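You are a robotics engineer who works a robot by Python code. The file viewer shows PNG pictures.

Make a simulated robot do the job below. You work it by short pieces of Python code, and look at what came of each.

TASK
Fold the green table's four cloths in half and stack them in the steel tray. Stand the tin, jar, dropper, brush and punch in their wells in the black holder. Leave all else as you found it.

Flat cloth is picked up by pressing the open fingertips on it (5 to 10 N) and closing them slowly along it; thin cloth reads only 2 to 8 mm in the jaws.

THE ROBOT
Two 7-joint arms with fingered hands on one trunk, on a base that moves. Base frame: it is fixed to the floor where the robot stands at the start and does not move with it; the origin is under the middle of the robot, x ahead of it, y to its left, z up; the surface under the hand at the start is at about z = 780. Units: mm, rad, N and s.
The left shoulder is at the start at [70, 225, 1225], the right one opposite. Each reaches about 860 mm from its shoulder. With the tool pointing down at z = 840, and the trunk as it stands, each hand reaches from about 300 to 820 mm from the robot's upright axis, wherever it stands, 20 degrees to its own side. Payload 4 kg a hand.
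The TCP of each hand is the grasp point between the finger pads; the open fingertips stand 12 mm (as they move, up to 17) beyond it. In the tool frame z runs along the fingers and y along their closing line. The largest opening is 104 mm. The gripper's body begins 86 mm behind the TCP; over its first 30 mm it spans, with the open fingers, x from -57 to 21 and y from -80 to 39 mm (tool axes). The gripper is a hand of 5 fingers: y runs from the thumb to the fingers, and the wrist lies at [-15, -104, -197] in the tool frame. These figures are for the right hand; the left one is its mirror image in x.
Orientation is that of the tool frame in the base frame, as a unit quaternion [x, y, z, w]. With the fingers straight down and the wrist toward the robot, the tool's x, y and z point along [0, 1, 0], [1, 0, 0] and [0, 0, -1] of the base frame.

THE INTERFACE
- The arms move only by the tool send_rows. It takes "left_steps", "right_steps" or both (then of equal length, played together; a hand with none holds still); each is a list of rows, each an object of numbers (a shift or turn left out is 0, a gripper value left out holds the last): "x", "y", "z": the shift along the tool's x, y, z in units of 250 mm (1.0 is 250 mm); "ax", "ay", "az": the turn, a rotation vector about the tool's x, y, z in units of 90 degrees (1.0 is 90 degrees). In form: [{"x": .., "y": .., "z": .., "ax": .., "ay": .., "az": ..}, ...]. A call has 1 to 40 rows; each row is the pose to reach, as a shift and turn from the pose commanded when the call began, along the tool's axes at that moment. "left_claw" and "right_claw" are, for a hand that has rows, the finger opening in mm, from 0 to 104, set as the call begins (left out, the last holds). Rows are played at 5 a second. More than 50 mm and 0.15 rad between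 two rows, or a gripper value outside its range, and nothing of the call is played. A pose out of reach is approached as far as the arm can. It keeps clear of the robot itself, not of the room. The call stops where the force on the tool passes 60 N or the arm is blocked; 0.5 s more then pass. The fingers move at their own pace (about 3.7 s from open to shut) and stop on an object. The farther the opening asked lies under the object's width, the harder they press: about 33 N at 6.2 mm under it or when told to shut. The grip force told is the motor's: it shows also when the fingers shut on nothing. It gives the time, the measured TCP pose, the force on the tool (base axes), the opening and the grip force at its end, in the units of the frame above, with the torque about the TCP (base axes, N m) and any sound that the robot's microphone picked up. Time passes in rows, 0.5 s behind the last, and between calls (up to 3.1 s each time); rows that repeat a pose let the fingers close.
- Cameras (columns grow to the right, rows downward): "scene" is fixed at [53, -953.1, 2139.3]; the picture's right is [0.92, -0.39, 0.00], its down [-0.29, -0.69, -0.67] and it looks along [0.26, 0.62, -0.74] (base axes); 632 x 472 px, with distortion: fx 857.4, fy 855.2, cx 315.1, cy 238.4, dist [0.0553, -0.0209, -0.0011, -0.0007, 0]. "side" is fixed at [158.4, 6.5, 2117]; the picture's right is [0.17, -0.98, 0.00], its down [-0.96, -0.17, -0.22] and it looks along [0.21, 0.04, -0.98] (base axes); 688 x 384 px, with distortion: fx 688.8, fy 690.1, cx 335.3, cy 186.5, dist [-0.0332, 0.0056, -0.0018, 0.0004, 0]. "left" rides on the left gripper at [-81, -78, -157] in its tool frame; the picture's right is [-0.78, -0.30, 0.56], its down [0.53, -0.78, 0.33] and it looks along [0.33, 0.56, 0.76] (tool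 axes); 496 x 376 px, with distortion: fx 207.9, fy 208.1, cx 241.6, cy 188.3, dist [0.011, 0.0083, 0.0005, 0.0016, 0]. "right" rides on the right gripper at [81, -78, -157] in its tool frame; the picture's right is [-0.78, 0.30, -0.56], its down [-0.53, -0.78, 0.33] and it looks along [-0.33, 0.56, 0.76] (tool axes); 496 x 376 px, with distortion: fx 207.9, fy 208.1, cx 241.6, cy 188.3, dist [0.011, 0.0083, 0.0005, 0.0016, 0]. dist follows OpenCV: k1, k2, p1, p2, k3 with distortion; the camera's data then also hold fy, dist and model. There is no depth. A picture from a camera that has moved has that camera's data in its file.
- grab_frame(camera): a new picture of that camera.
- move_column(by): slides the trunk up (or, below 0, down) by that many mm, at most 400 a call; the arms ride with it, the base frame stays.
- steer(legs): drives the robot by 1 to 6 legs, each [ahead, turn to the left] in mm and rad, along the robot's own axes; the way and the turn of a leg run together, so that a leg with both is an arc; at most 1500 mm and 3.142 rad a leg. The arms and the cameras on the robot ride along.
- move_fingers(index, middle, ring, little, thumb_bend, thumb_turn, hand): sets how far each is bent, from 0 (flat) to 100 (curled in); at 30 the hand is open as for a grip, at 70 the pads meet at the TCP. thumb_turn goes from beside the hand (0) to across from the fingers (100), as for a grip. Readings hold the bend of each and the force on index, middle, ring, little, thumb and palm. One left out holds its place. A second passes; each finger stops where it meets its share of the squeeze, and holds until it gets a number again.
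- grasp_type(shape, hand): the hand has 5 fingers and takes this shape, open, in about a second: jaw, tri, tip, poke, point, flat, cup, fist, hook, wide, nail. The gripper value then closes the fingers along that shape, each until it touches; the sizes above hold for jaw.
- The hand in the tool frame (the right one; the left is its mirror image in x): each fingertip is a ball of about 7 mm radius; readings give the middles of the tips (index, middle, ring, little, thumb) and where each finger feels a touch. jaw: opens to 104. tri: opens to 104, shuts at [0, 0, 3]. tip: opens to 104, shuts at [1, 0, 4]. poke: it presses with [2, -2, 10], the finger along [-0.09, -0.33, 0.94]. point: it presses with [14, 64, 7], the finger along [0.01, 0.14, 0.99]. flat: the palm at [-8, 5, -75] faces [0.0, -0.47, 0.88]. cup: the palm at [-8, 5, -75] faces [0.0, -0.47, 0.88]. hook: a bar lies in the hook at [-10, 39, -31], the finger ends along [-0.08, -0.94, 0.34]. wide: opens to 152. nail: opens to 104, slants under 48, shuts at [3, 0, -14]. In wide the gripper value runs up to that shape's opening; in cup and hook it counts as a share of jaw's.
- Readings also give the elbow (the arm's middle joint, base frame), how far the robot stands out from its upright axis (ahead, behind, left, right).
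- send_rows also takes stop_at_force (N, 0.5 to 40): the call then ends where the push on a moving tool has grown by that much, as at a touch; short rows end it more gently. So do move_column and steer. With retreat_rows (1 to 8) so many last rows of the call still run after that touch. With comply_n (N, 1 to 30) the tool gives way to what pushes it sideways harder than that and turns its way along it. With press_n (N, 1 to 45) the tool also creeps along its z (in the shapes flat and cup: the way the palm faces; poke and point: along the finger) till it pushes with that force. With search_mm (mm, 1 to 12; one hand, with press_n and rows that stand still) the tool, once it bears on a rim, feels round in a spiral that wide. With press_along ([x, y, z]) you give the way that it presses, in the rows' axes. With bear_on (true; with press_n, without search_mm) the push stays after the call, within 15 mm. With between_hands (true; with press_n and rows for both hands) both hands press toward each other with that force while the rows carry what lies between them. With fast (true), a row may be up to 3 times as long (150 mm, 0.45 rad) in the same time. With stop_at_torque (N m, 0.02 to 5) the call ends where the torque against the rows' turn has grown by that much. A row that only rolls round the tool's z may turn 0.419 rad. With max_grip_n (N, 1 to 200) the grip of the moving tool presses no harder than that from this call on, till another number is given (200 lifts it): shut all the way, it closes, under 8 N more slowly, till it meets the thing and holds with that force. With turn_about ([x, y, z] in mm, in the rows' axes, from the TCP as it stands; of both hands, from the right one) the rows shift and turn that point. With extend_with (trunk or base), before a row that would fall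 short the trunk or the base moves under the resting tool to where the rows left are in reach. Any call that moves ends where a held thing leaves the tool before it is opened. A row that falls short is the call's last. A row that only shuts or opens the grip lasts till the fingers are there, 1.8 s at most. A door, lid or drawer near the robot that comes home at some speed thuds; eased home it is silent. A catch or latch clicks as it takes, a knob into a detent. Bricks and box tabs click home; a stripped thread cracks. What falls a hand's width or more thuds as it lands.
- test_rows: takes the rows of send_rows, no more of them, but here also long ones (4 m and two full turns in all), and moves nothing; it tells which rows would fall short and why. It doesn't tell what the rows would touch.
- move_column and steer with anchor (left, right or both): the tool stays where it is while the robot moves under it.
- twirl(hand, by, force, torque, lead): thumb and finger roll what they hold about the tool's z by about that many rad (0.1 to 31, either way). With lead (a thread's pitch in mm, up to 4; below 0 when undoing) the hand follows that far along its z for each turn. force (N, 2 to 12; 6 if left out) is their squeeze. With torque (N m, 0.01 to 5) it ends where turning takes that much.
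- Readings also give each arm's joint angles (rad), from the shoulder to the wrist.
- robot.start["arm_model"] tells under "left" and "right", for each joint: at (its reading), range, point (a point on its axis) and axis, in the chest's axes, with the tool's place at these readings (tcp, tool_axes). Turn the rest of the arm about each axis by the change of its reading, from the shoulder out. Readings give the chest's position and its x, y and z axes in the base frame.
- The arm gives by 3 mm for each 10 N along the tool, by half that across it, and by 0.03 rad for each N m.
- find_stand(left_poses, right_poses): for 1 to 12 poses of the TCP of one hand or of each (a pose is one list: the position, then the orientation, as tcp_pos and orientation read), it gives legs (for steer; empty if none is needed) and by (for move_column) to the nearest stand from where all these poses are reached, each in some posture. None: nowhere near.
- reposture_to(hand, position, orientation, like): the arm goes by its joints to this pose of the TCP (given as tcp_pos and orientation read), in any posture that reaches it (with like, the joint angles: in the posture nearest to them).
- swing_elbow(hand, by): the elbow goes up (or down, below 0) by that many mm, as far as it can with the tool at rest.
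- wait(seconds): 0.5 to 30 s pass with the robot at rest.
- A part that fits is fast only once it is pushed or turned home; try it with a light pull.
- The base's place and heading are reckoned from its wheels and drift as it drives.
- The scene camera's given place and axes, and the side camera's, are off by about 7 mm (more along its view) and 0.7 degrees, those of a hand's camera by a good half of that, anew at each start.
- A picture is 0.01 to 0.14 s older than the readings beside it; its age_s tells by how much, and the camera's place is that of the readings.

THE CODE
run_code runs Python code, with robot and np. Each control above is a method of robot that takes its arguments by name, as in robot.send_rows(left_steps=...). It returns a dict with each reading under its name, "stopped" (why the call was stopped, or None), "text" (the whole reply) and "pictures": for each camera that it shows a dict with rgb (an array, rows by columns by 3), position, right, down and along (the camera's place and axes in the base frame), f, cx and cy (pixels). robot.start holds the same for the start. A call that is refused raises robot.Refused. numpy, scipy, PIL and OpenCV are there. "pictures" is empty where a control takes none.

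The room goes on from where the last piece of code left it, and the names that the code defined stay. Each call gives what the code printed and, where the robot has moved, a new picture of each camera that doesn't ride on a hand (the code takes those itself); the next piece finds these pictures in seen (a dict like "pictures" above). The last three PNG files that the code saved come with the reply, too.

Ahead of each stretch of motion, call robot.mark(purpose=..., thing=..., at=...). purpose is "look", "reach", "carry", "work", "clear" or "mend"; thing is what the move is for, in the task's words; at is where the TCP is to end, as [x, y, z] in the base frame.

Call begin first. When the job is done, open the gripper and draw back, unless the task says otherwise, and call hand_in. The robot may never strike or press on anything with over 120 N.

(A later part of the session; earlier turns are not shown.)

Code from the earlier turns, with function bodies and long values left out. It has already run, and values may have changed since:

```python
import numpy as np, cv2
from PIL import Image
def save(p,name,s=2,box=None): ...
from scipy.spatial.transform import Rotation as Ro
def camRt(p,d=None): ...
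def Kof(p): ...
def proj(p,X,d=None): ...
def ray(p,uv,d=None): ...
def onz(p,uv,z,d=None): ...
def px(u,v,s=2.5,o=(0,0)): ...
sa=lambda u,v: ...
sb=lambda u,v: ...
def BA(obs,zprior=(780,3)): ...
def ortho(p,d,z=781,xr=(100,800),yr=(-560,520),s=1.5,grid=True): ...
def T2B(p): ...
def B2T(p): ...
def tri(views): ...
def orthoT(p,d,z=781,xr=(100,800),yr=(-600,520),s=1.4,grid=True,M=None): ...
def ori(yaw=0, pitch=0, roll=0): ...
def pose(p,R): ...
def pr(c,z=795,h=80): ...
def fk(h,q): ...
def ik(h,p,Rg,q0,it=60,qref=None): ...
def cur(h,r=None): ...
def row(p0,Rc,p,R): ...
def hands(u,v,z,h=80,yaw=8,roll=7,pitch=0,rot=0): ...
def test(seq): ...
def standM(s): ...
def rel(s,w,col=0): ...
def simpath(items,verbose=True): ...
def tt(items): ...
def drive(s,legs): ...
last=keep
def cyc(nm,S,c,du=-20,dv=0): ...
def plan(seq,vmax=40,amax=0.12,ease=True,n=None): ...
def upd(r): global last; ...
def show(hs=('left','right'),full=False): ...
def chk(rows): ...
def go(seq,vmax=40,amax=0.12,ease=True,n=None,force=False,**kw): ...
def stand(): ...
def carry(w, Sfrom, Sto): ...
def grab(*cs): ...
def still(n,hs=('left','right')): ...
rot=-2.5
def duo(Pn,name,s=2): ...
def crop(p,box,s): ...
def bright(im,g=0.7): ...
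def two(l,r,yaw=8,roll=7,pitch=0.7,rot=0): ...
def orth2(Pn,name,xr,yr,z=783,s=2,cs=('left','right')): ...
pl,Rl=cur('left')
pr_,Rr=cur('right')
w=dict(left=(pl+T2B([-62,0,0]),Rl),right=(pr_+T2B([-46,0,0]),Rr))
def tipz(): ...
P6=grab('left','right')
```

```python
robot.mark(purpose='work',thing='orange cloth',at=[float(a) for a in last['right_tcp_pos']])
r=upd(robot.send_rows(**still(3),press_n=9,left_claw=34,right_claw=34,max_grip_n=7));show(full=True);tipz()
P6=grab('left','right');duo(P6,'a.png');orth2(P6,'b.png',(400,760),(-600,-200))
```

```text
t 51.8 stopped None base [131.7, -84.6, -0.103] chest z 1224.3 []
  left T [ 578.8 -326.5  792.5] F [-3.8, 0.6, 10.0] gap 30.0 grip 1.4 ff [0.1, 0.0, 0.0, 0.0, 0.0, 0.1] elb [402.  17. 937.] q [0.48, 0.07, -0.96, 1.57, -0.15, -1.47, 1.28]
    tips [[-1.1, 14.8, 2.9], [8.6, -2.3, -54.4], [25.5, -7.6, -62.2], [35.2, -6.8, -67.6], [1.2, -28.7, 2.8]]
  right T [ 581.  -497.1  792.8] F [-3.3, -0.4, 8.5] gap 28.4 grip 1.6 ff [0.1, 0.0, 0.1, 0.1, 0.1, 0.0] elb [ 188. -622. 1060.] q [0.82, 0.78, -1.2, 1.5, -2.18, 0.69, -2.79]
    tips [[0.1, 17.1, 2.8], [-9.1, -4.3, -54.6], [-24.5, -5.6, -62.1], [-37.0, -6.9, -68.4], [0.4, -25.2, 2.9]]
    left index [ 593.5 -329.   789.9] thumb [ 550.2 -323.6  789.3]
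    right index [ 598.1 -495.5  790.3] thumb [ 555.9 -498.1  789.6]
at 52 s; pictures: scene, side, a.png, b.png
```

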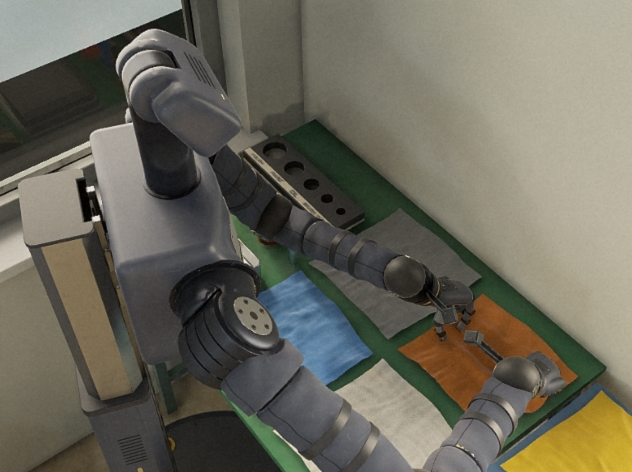

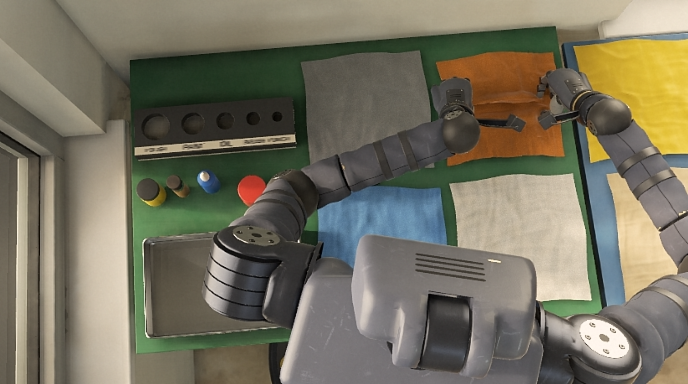

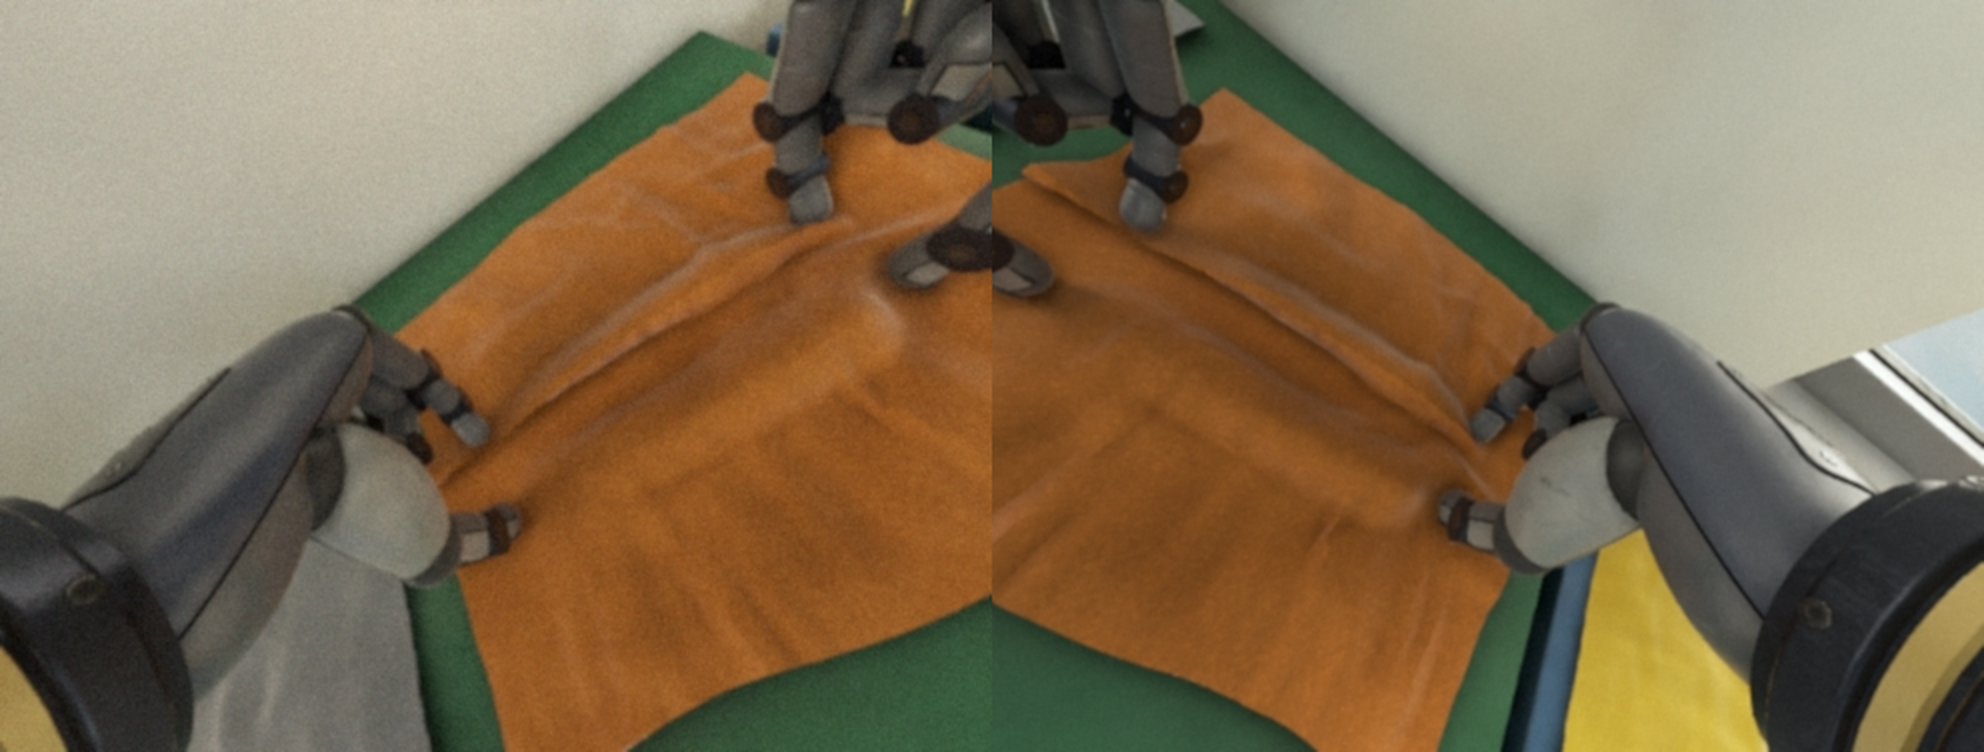

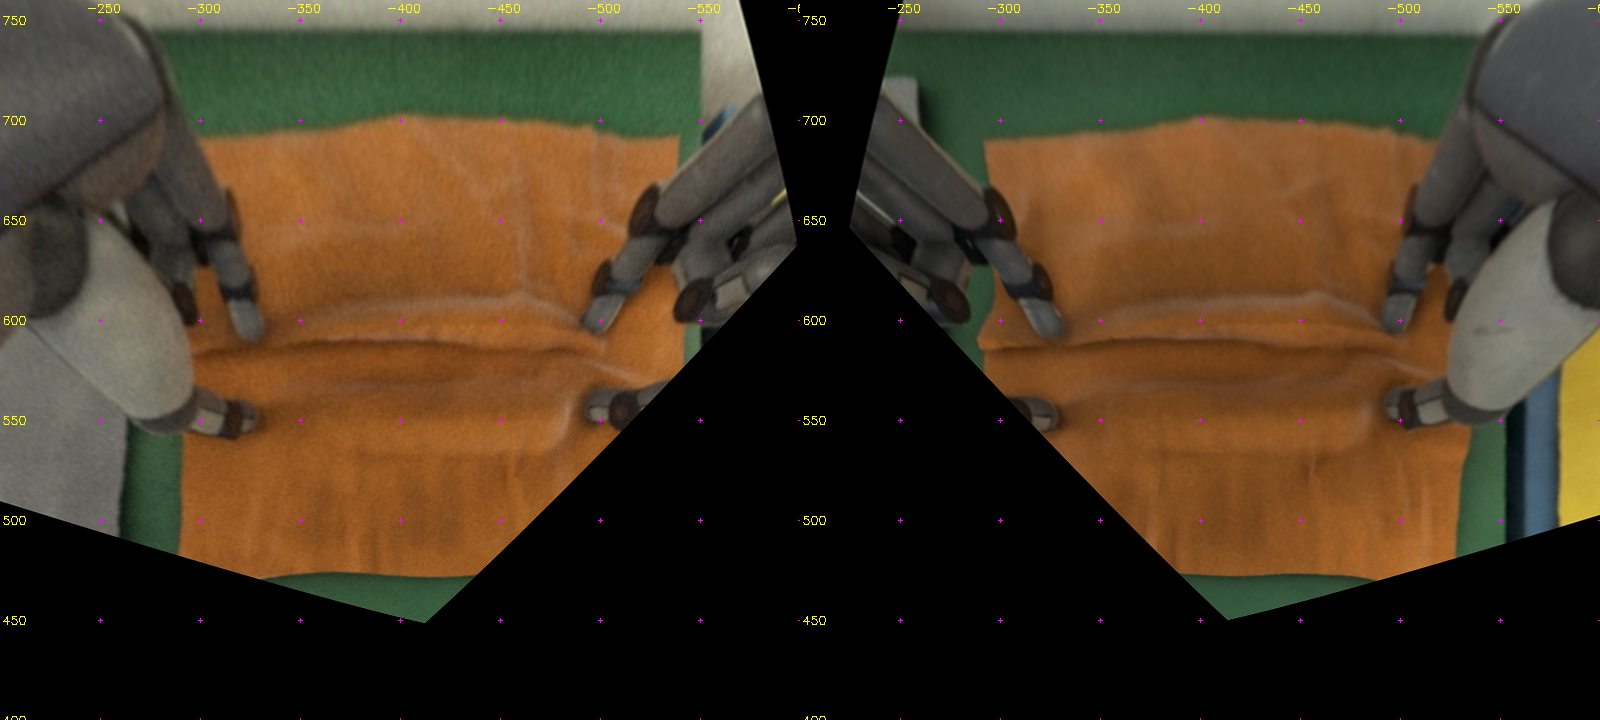

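```python
def delta(h,dT=(0,0,0),dpitch=0):
    p,R=cur(h);dR=Ro.from_rotvec(T2B([0,-1,0])*np.radians(dpitch)).as_matrix();return (p+T2B(dT),dR@R)
w=dict(left=delta('left',(-4,0,0),-1.2),right=delta('right',(-3,0,0),-1.0))
go([w],n=4,ease=False,press_n=9,left_claw=16,right_claw=16,max_grip_n=7);show(full=True);tipz()
P6=grab('left','right');duo(P6,'a.png');orth2(P6,'b.png',(400,760),(-600,-200))
```

```text
t 53.1 stopped None base [131.7, -84.6, -0.103] chest z 1224.2 []
  left T [ 574.2 -326.8  791.2] F [-4.7, -0.7, 8.9] gap 19.1 grip 7.7 ff [0.1, 0.1, 0.1, 0.0, 0.0, 0.1] elb [401.  16. 936.] q [0.48, 0.07, -0.96, 1.57, -0.14, -1.48, 1.28]
  right T [ 577.2 -497.4  792. ] F [-4.5, -1.3, 8.0] gap 22.1 grip 6.9 ff [0.0, 0.0, 0.0, 0.0, 0.0, 0.0] elb [ 188. -623. 1061.] q [0.82, 0.78, -1.21, 1.51, -2.17, 0.71, -2.8]
t 53.1 stopped None base [131.7, -84.6, -0.103] chest z 1224.2 []
  left T [ 574.2 -326.8  791.2] F [-4.7, -0.7, 8.9] gap 19.1 grip 7.7 ff [0.1, 0.1, 0.1, 0.0, 0.0, 0.1] elb [401.  16. 936.] q [0.48, 0.07, -0.96, 1.57, -0.14, -1.48, 1.28]
    tips [[-1.3, 5.5, 0.9], [8.8, -3.4, -57.9], [25.2, -4.9, -66.0], [36.8, -6.0, -69.5], [-0.2, -17.8, 2.4]]
  right T [ 577.2 -497.4  792. ] F [-4.5, -1.3, 8.0] gap 22.1 grip 6.9 ff [0.0, 0.0, 0.0, 0.0, 0.0, 0.0] elb [ 188. -623. 1061.] q [0.82, 0.78, -1.21, 1.51, -2.17, 0.71, -2.8]
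    tips [[2.7, 8.3, 1.1], [-8.0, -2.9, -58.5], [-24.9, -5.1, -65.4], [-37.0, -6.7, -70.8], [-0.2, -19.1, 1.9]]
    left index [ 579.6 -328.6  790.4] thumb [ 556.4 -326.   789. ]
    right index [ 585.3 -494.1  791.2] thumb [ 558.2 -498.8  790.1]
at 53 s; pictures: scene, side, a.png, b.png
```

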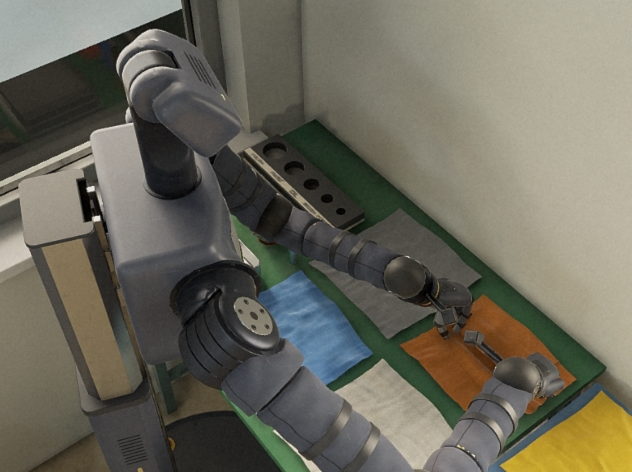

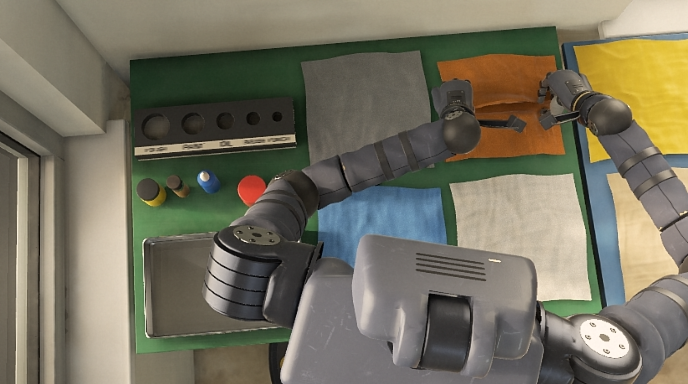

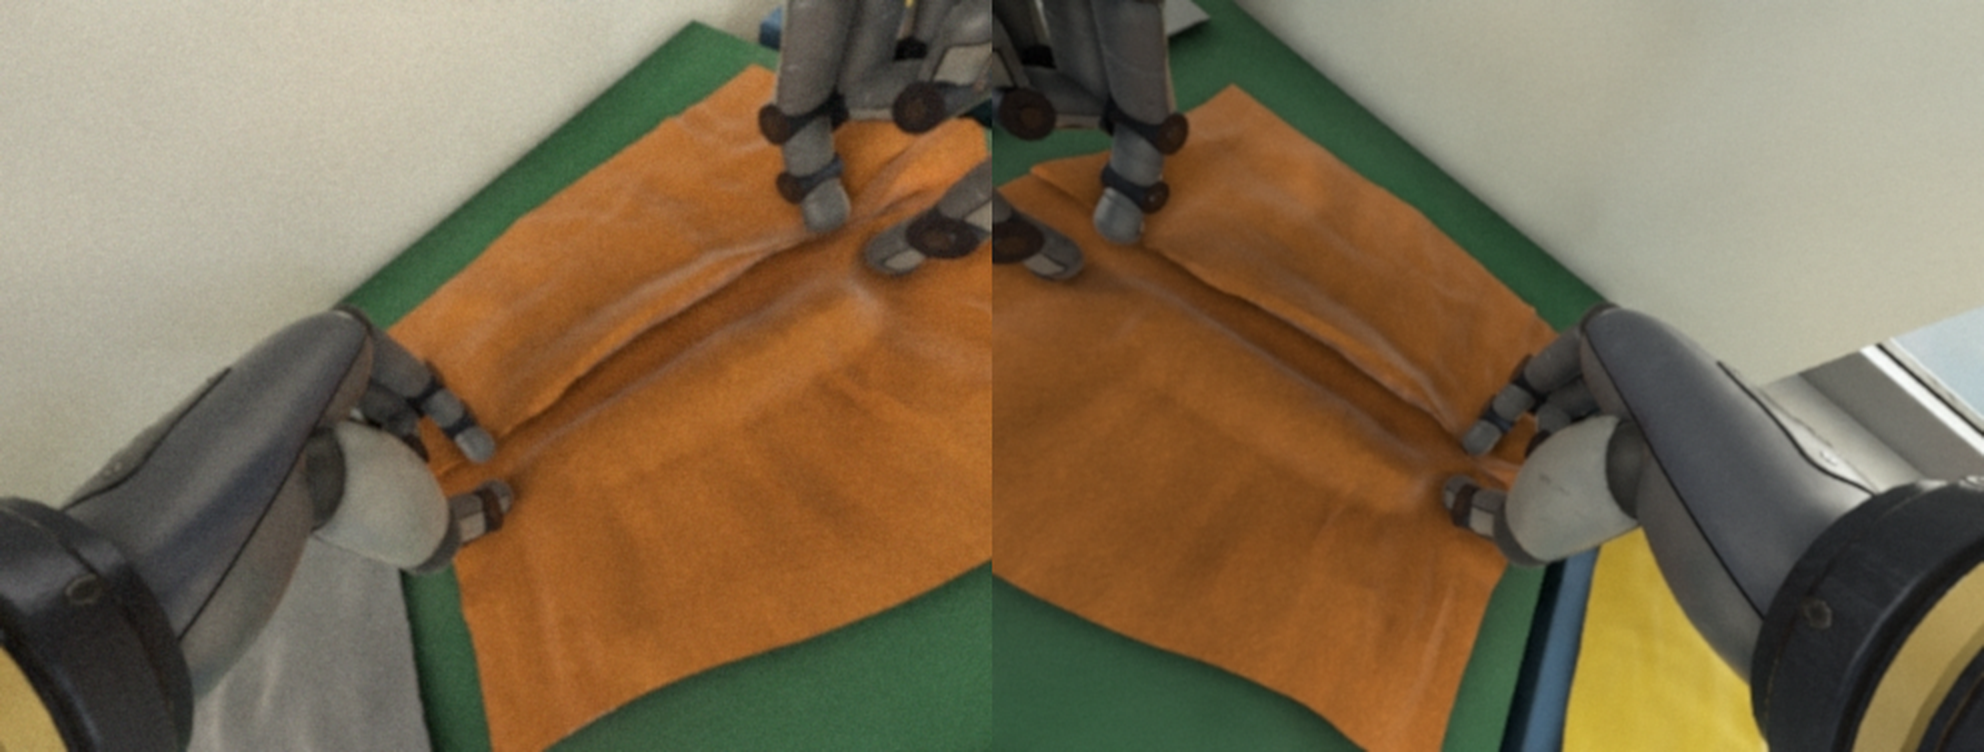

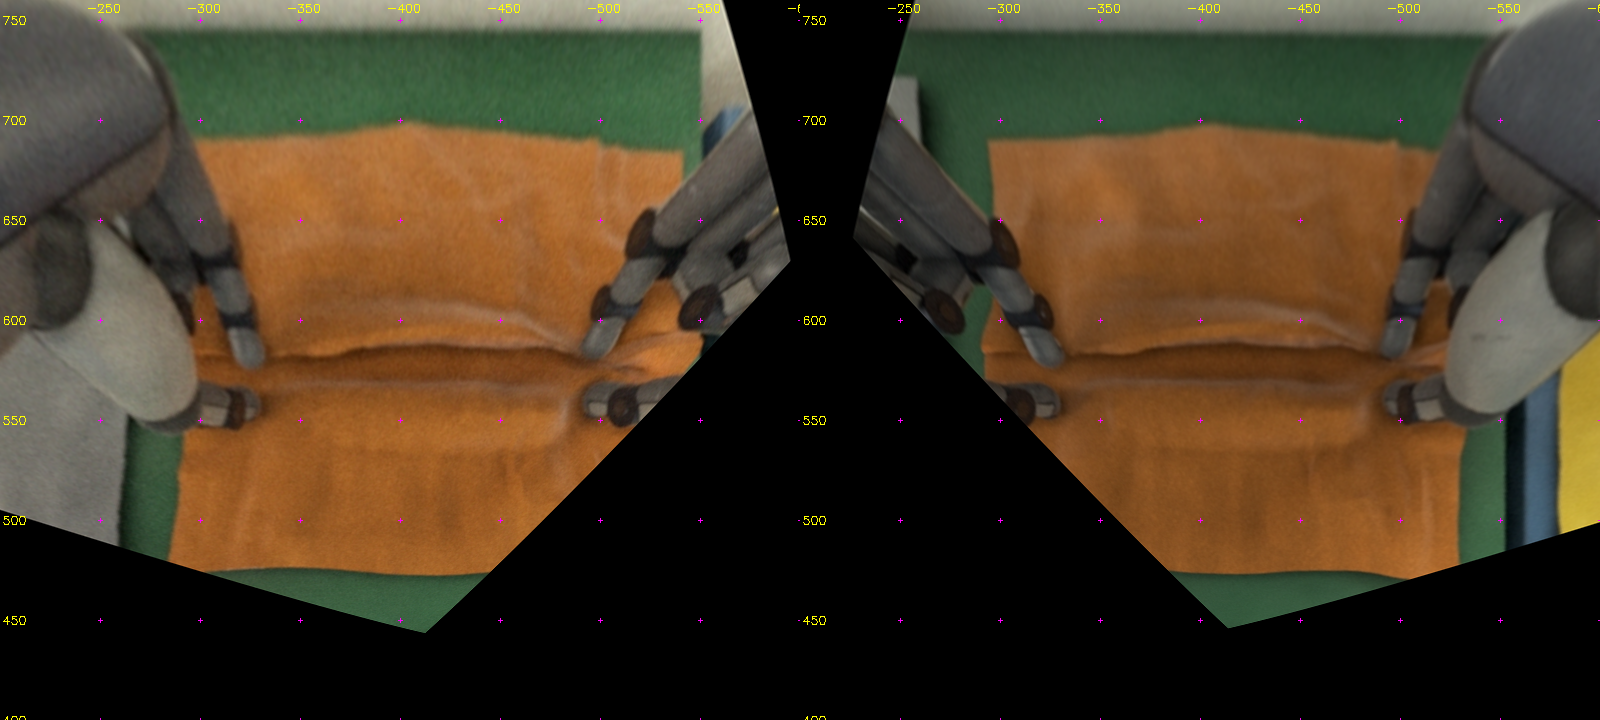

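```python
robot.mark(purpose='mend',thing='orange cloth',at=[float(a) for a in T2B([601,-498,792])])
go([two([575,-326,803],[577,-498,803],yaw=4,pitch=1),two([582,-325,803],[579,-498,803],yaw=4,pitch=1.8),two([582,-325,798],[579,-498,798],yaw=4,pitch=1.8)],n=6,left_claw=42,right_claw=43)
r=upd(robot.send_rows(**still(6),press_n=6));show(full=True);tipz()
P6=grab('left','right');orth2(P6,'c.png',(400,760),(-600,-200))
w=dict(left=delta('left',(18,-1,0)),right=delta('right',(18,1,0)))
go([w],n=7,ease=False,press_n=6,left_claw=12,right_claw=12,max_grip_n=7);show(full=True);tipz()
P6=grab('left','right');duo(P6,'a.png');orth2(P6,'b.png',(400,760),(-600,-200))
```

```text
t 55.1 stopped None base [131.7, -84.6, -0.103] chest z 1224.3 []
  left T [ 585.1 -324.1  793.3] F [0.3, -0.9, 1.2] gap 43.6 grip 0.1 ff [0.0, 0.0, 0.0, 0.0, 0.0, 0.1] elb [403.  18. 937.] q [0.48, 0.07, -0.96, 1.57, -0.17, -1.48, 1.28]
  right T [ 580.7 -498.8  794. ] F [0.7, 0.2, 1.0] gap 42.2 grip 0.1 ff [0.0, 0.1, 0.0, 0.0, 0.1, 0.0] elb [ 183. -625. 1061.] q [0.81, 0.79, -1.2, 1.52, -2.18, 0.67, -2.79]
t 56.6 stopped None base [131.7, -84.6, -0.103] chest z 1224.3 []
  left T [ 584.9 -324.7  793.3] F [0.2, 0.9, 7.2] gap 41.9 grip 0.1 ff [0.0, 0.0, 0.1, 0.0, 0.1, 0.0] elb [403.  18. 937.] q [0.48, 0.07, -0.96, 1.56, -0.17, -1.47, 1.28]
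    tips [[0.1, 27.9, 3.9], [8.1, -3.8, -46.6], [24.7, -6.5, -54.8], [35.9, -8.6, -62.5], [1.0, -28.4, 3.1]]
  right T [ 580.8 -498.6  793.8] F [0.3, -1.2, 5.6] gap 42.2 grip 0.0 ff [0.1, 0.1, 0.0, 0.0, 0.1, 0.0] elb [ 185. -625. 1061.] q [0.82, 0.79, -1.2, 1.51, -2.17, 0.68, -2.8]
    tips [[0.4, 28.1, 4.2], [-9.3, -4.8, -47.1], [-24.7, -6.7, -55.7], [-36.2, -7.9, -61.1], [0.3, -30.3, 3.0]]
    left index [ 612.8 -327.   790.1] thumb [ 556.7 -322.1  789.4]
    right index [ 608.9 -495.7  790.5] thumb [ 550.7 -500.2  790. ]
t 58.5 stopped None base [131.6, -84.6, -0.103] chest z 1224.3 []
  left T [ 601.6 -326.5  791.2] F [-4.0, -0.4, 6.1] gap 14.9 grip 6.9 ff [0.0, 0.0, 0.0, 0.1, 0.1, 0.0] elb [409.  15. 941.] q [0.5, 0.07, -0.94, 1.52, -0.16, -1.43, 1.27]
  right T [ 596.7 -496.3  791.8] F [-1.8, -0.9, 2.7] gap 14.9 grip 7.1 ff [0.0, 0.0, 0.1, 0.1, 0.0, 0.0] elb [ 200. -617. 1058.] q [0.84, 0.74, -1.21, 1.44, -2.15, 0.68, -2.82]
t 58.5 stopped None base [131.6, -84.6, -0.103] chest z 1224.3 []
  left T [ 601.6 -326.5  791.2] F [-4.0, -0.4, 6.1] gap 14.9 grip 6.9 ff [0.0, 0.0, 0.0, 0.1, 0.1, 0.0] elb [409.  15. 941.] q [0.5, 0.07, -0.94, 1.52, -0.16, -1.43, 1.27]
    tips [[-2.8, 6.1, 0.2], [7.5, -2.4, -58.2], [25.3, -4.5, -64.6], [37.5, -6.3, -69.2], [-0.6, -11.0, 1.6]]
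  right T [ 596.7 -496.3  791.8] F [-1.8, -0.9, 2.7] gap 14.9 grip 7.1 ff [0.0, 0.0, 0.1, 0.1, 0.0, 0.0] elb [ 200. -617. 1058.] q [0.84, 0.74, -1.21, 1.44, -2.15, 0.68, -2.82]
    tips [[1.9, 4.3, 0.4], [-7.9, -3.9, -52.9], [-25.0, -7.2, -59.8], [-36.1, -7.0, -66.0], [1.2, -11.4, 1.0]]
    left index [ 607.4 -329.7  791.5] thumb [ 590.6 -326.5  789.3]
    right index [ 600.9 -494.   791.8] thumb [ 585.3 -495.8  790.6]
at 59 s; pictures: scene, side, c.png, a.png, b.png
```

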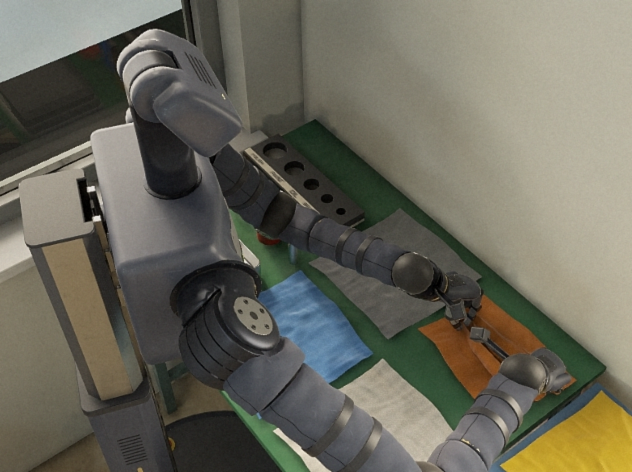

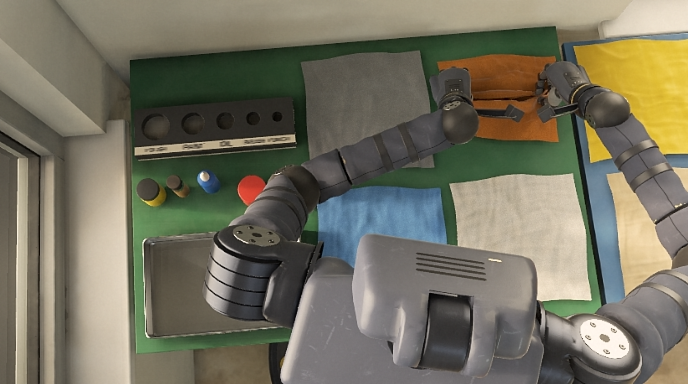

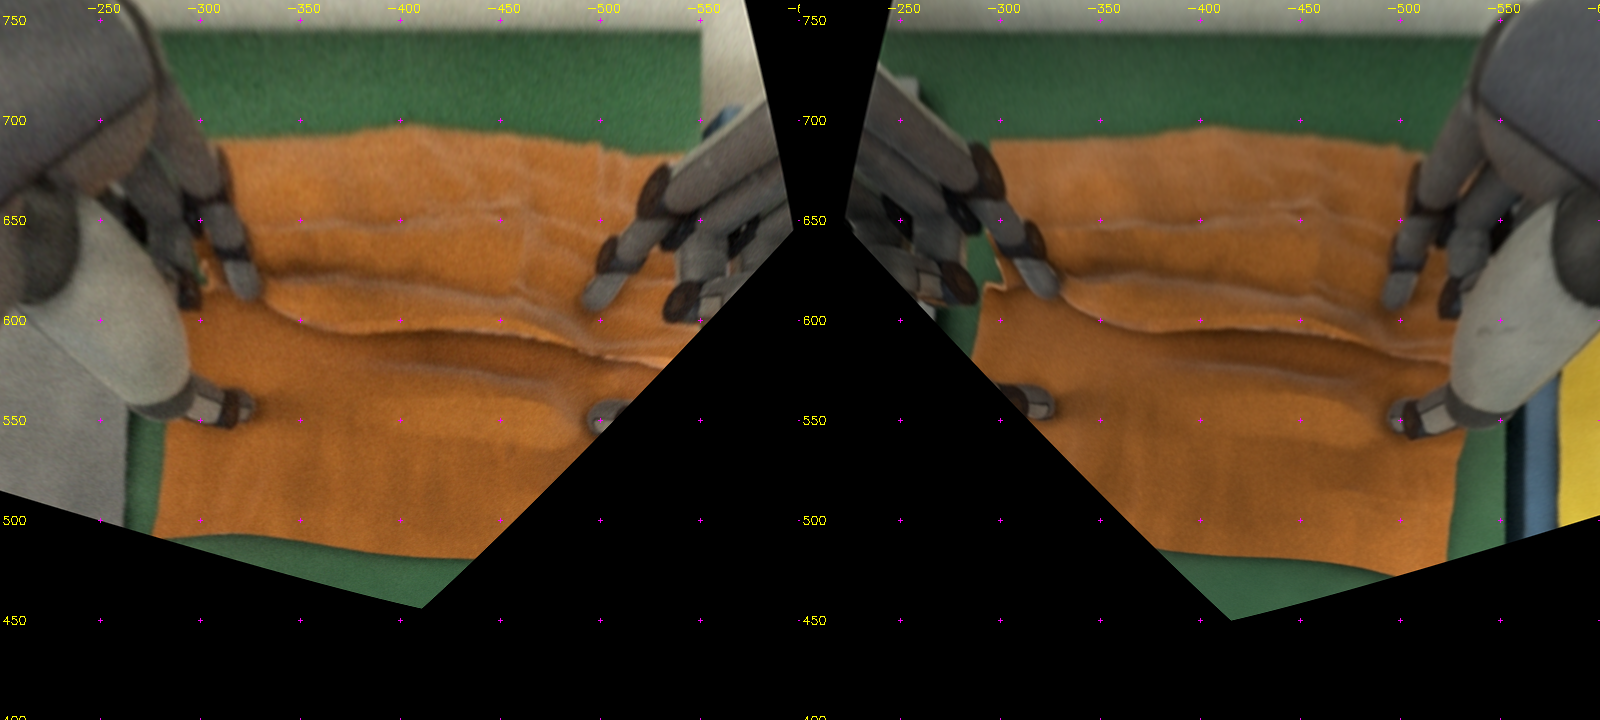

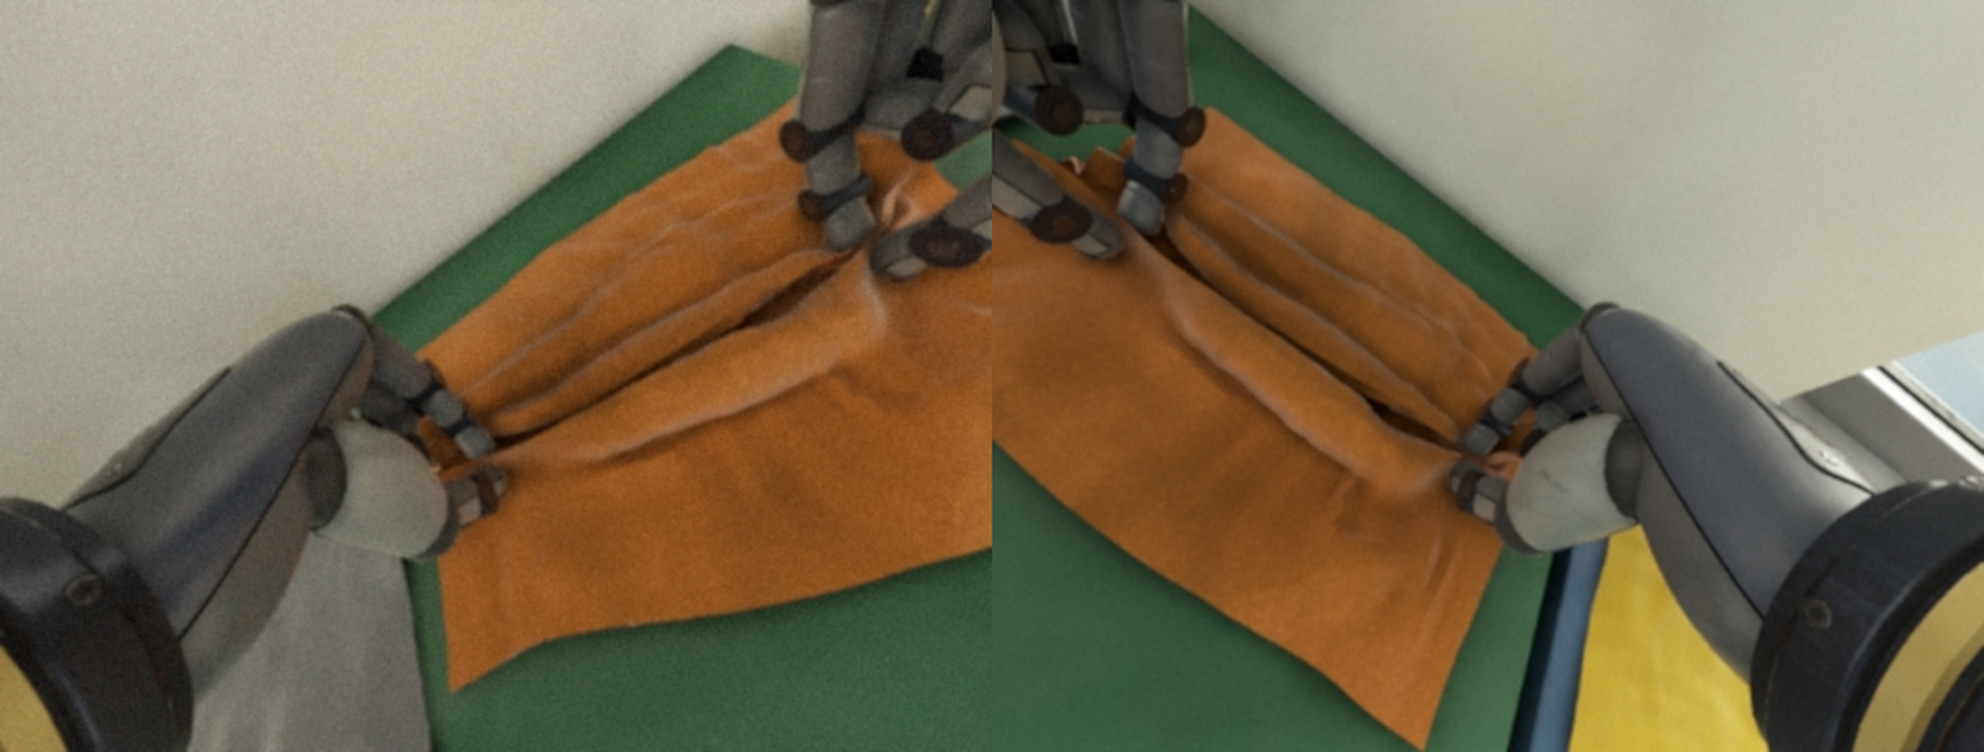

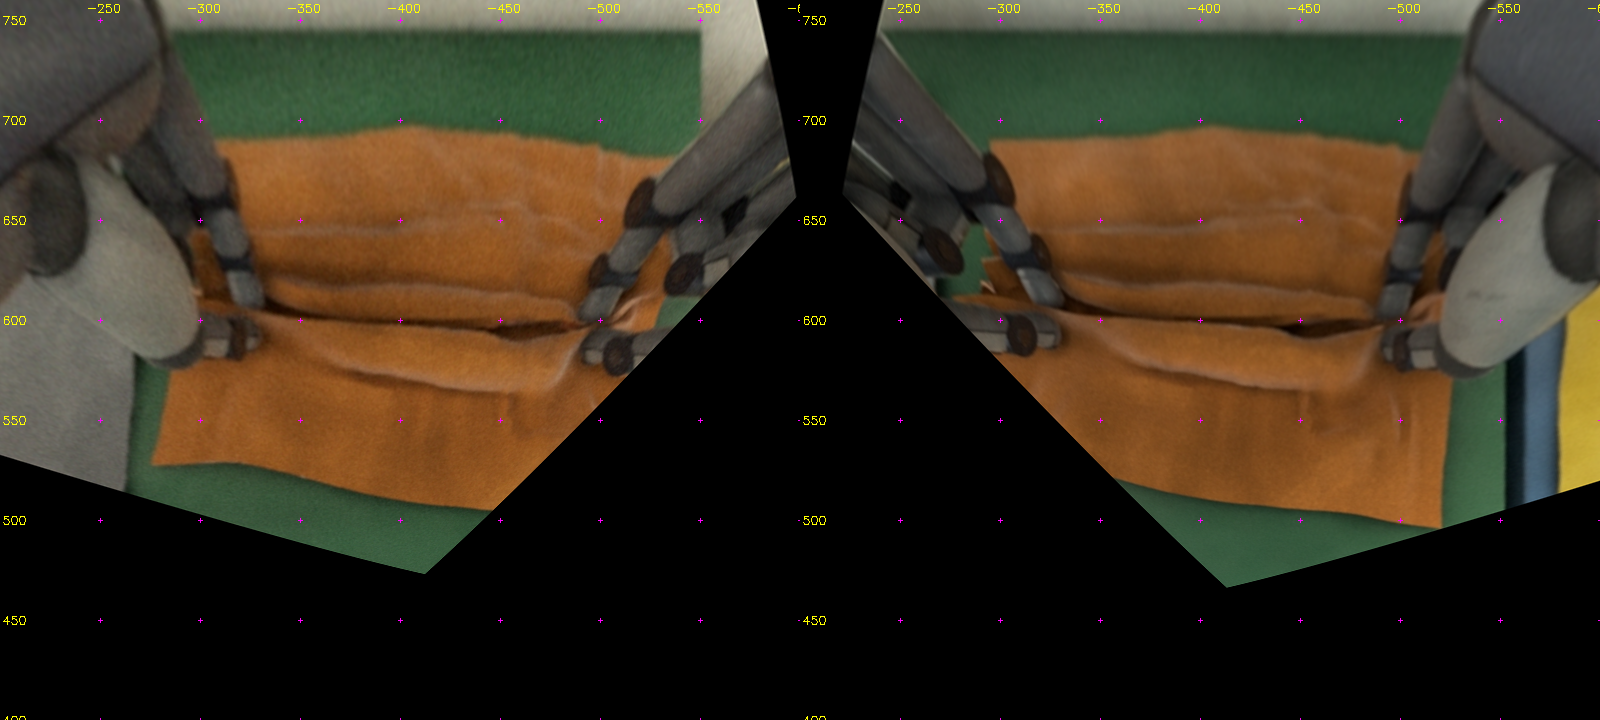

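```python
robot.mark(purpose='work',thing='orange cloth',at=[float(a) for a in T2B([590,-497,850])])
r=upd(robot.send_rows(**still(3),press_n=2,left_claw=0,right_claw=0,max_grip_n=9));show(full=True);tipz()
P6=grab('left','right')
Image.fromarray(bright(np.hstack([crop(P6['right'],(0,50,120,170),7),crop(P6['left'],(376,50,496,170),7)]))).save('c.png')
go([two([598,-326,812],[594,-497,812],yaw=4,pitch=1.5),two([592,-326,850],[590,-497,850],yaw=4,pitch=1)],vmax=12);show(full=True)
P6=grab('left','right');duo(P6,'a.png');orth2(P6,'b.png',(400,760),(-600,-200))
```

```text
t 59.9 stopped None base [131.8, -84.6, -0.101] chest z 1224.2 []
  left T [ 602.7 -325.9  792.1] F [-2.2, -1.0, 3.8] gap 7.3 grip 9.2 ff [0.1, 0.1, 0.1, 0.0, 0.0, 0.0] elb [409.  15. 941.] q [0.5, 0.07, -0.94, 1.52, -0.16, -1.43, 1.27]
    tips [[-2.5, 5.8, 2.3], [7.5, -2.4, -58.2], [24.8, -4.5, -65.5], [37.5, -6.3, -69.2], [0.4, -9.3, 2.5]]
  right T [ 597.7 -496.3  792.9] F [-1.1, 1.3, 2.0] gap 5.9 grip 8.9 ff [0.1, 0.1, 0.0, 0.1, 0.0, 0.0] elb [ 199. -618. 1059.] q [0.84, 0.74, -1.2, 1.45, -2.15, 0.68, -2.82]
    tips [[2.9, 3.6, 3.0], [-8.1, -2.9, -59.3], [-24.7, -4.7, -65.4], [-37.2, -6.4, -70.4], [0.1, -10.6, 1.7]]
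    left index [ 608.3 -329.   790.3] thumb [ 593.5 -325.2  789.3]
    right index [ 601.2 -492.8  790.4] thumb [ 587.2 -496.8  790.9]
t 62.0 stopped None base [131.7, -84.6, -0.103] chest z 1224.2 []
  left T [ 593.  -326.3  848.2] F [-0.3, -0.6, -1.0] gap 7.9 grip 9.0 ff [0.0, 0.1, 0.0, 0.0, 0.0, 0.0] elb [416.   6. 947.] q [0.54, 0.05, -0.9, 1.66, -0.12, -1.61, 1.2]
  right T [ 590.6 -498.   849. ] F [-0.2, 0.9, -0.4] gap 5.0 grip 8.6 ff [0.1, 0.1, 0.0, 0.1, 0.0, 0.0] elb [ 190. -634. 1082.] q [0.9, 0.82, -1.18, 1.59, -2.12, 0.79, -2.77]
t 62.0 stopped None base [131.7, -84.6, -0.103] chest z 1224.2 []
  left T [ 593.  -326.3  848.2] F [-0.3, -0.6, -1.0] gap 7.9 grip 9.0 ff [0.0, 0.1, 0.0, 0.0, 0.0, 0.0] elb [416.   6. 947.] q [0.54, 0.05, -0.9, 1.66, -0.12, -1.61, 1.2]
    tips [[-2.5, 5.8, 2.3], [7.5, -2.4, -58.2], [24.8, -4.5, -65.5], [37.5, -6.3, -69.2], [0.4, -9.3, 2.5]]
  right T [ 590.6 -498.   849. ] F [-0.2, 0.9, -0.4] gap 5.0 grip 8.6 ff [0.1, 0.1, 0.0, 0.1, 0.0, 0.0] elb [ 190. -634. 1082.] q [0.9, 0.82, -1.18, 1.59, -2.12, 0.79, -2.77]
    tips [[2.2, 5.5, 2.6], [-8.1, -2.9, -59.3], [-24.7, -4.7, -65.4], [-37.2, -6.4, -70.4], [0.3, -10.7, 2.9]]
at 62 s; pictures: scene, side, c.png, a.png, b.png
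```

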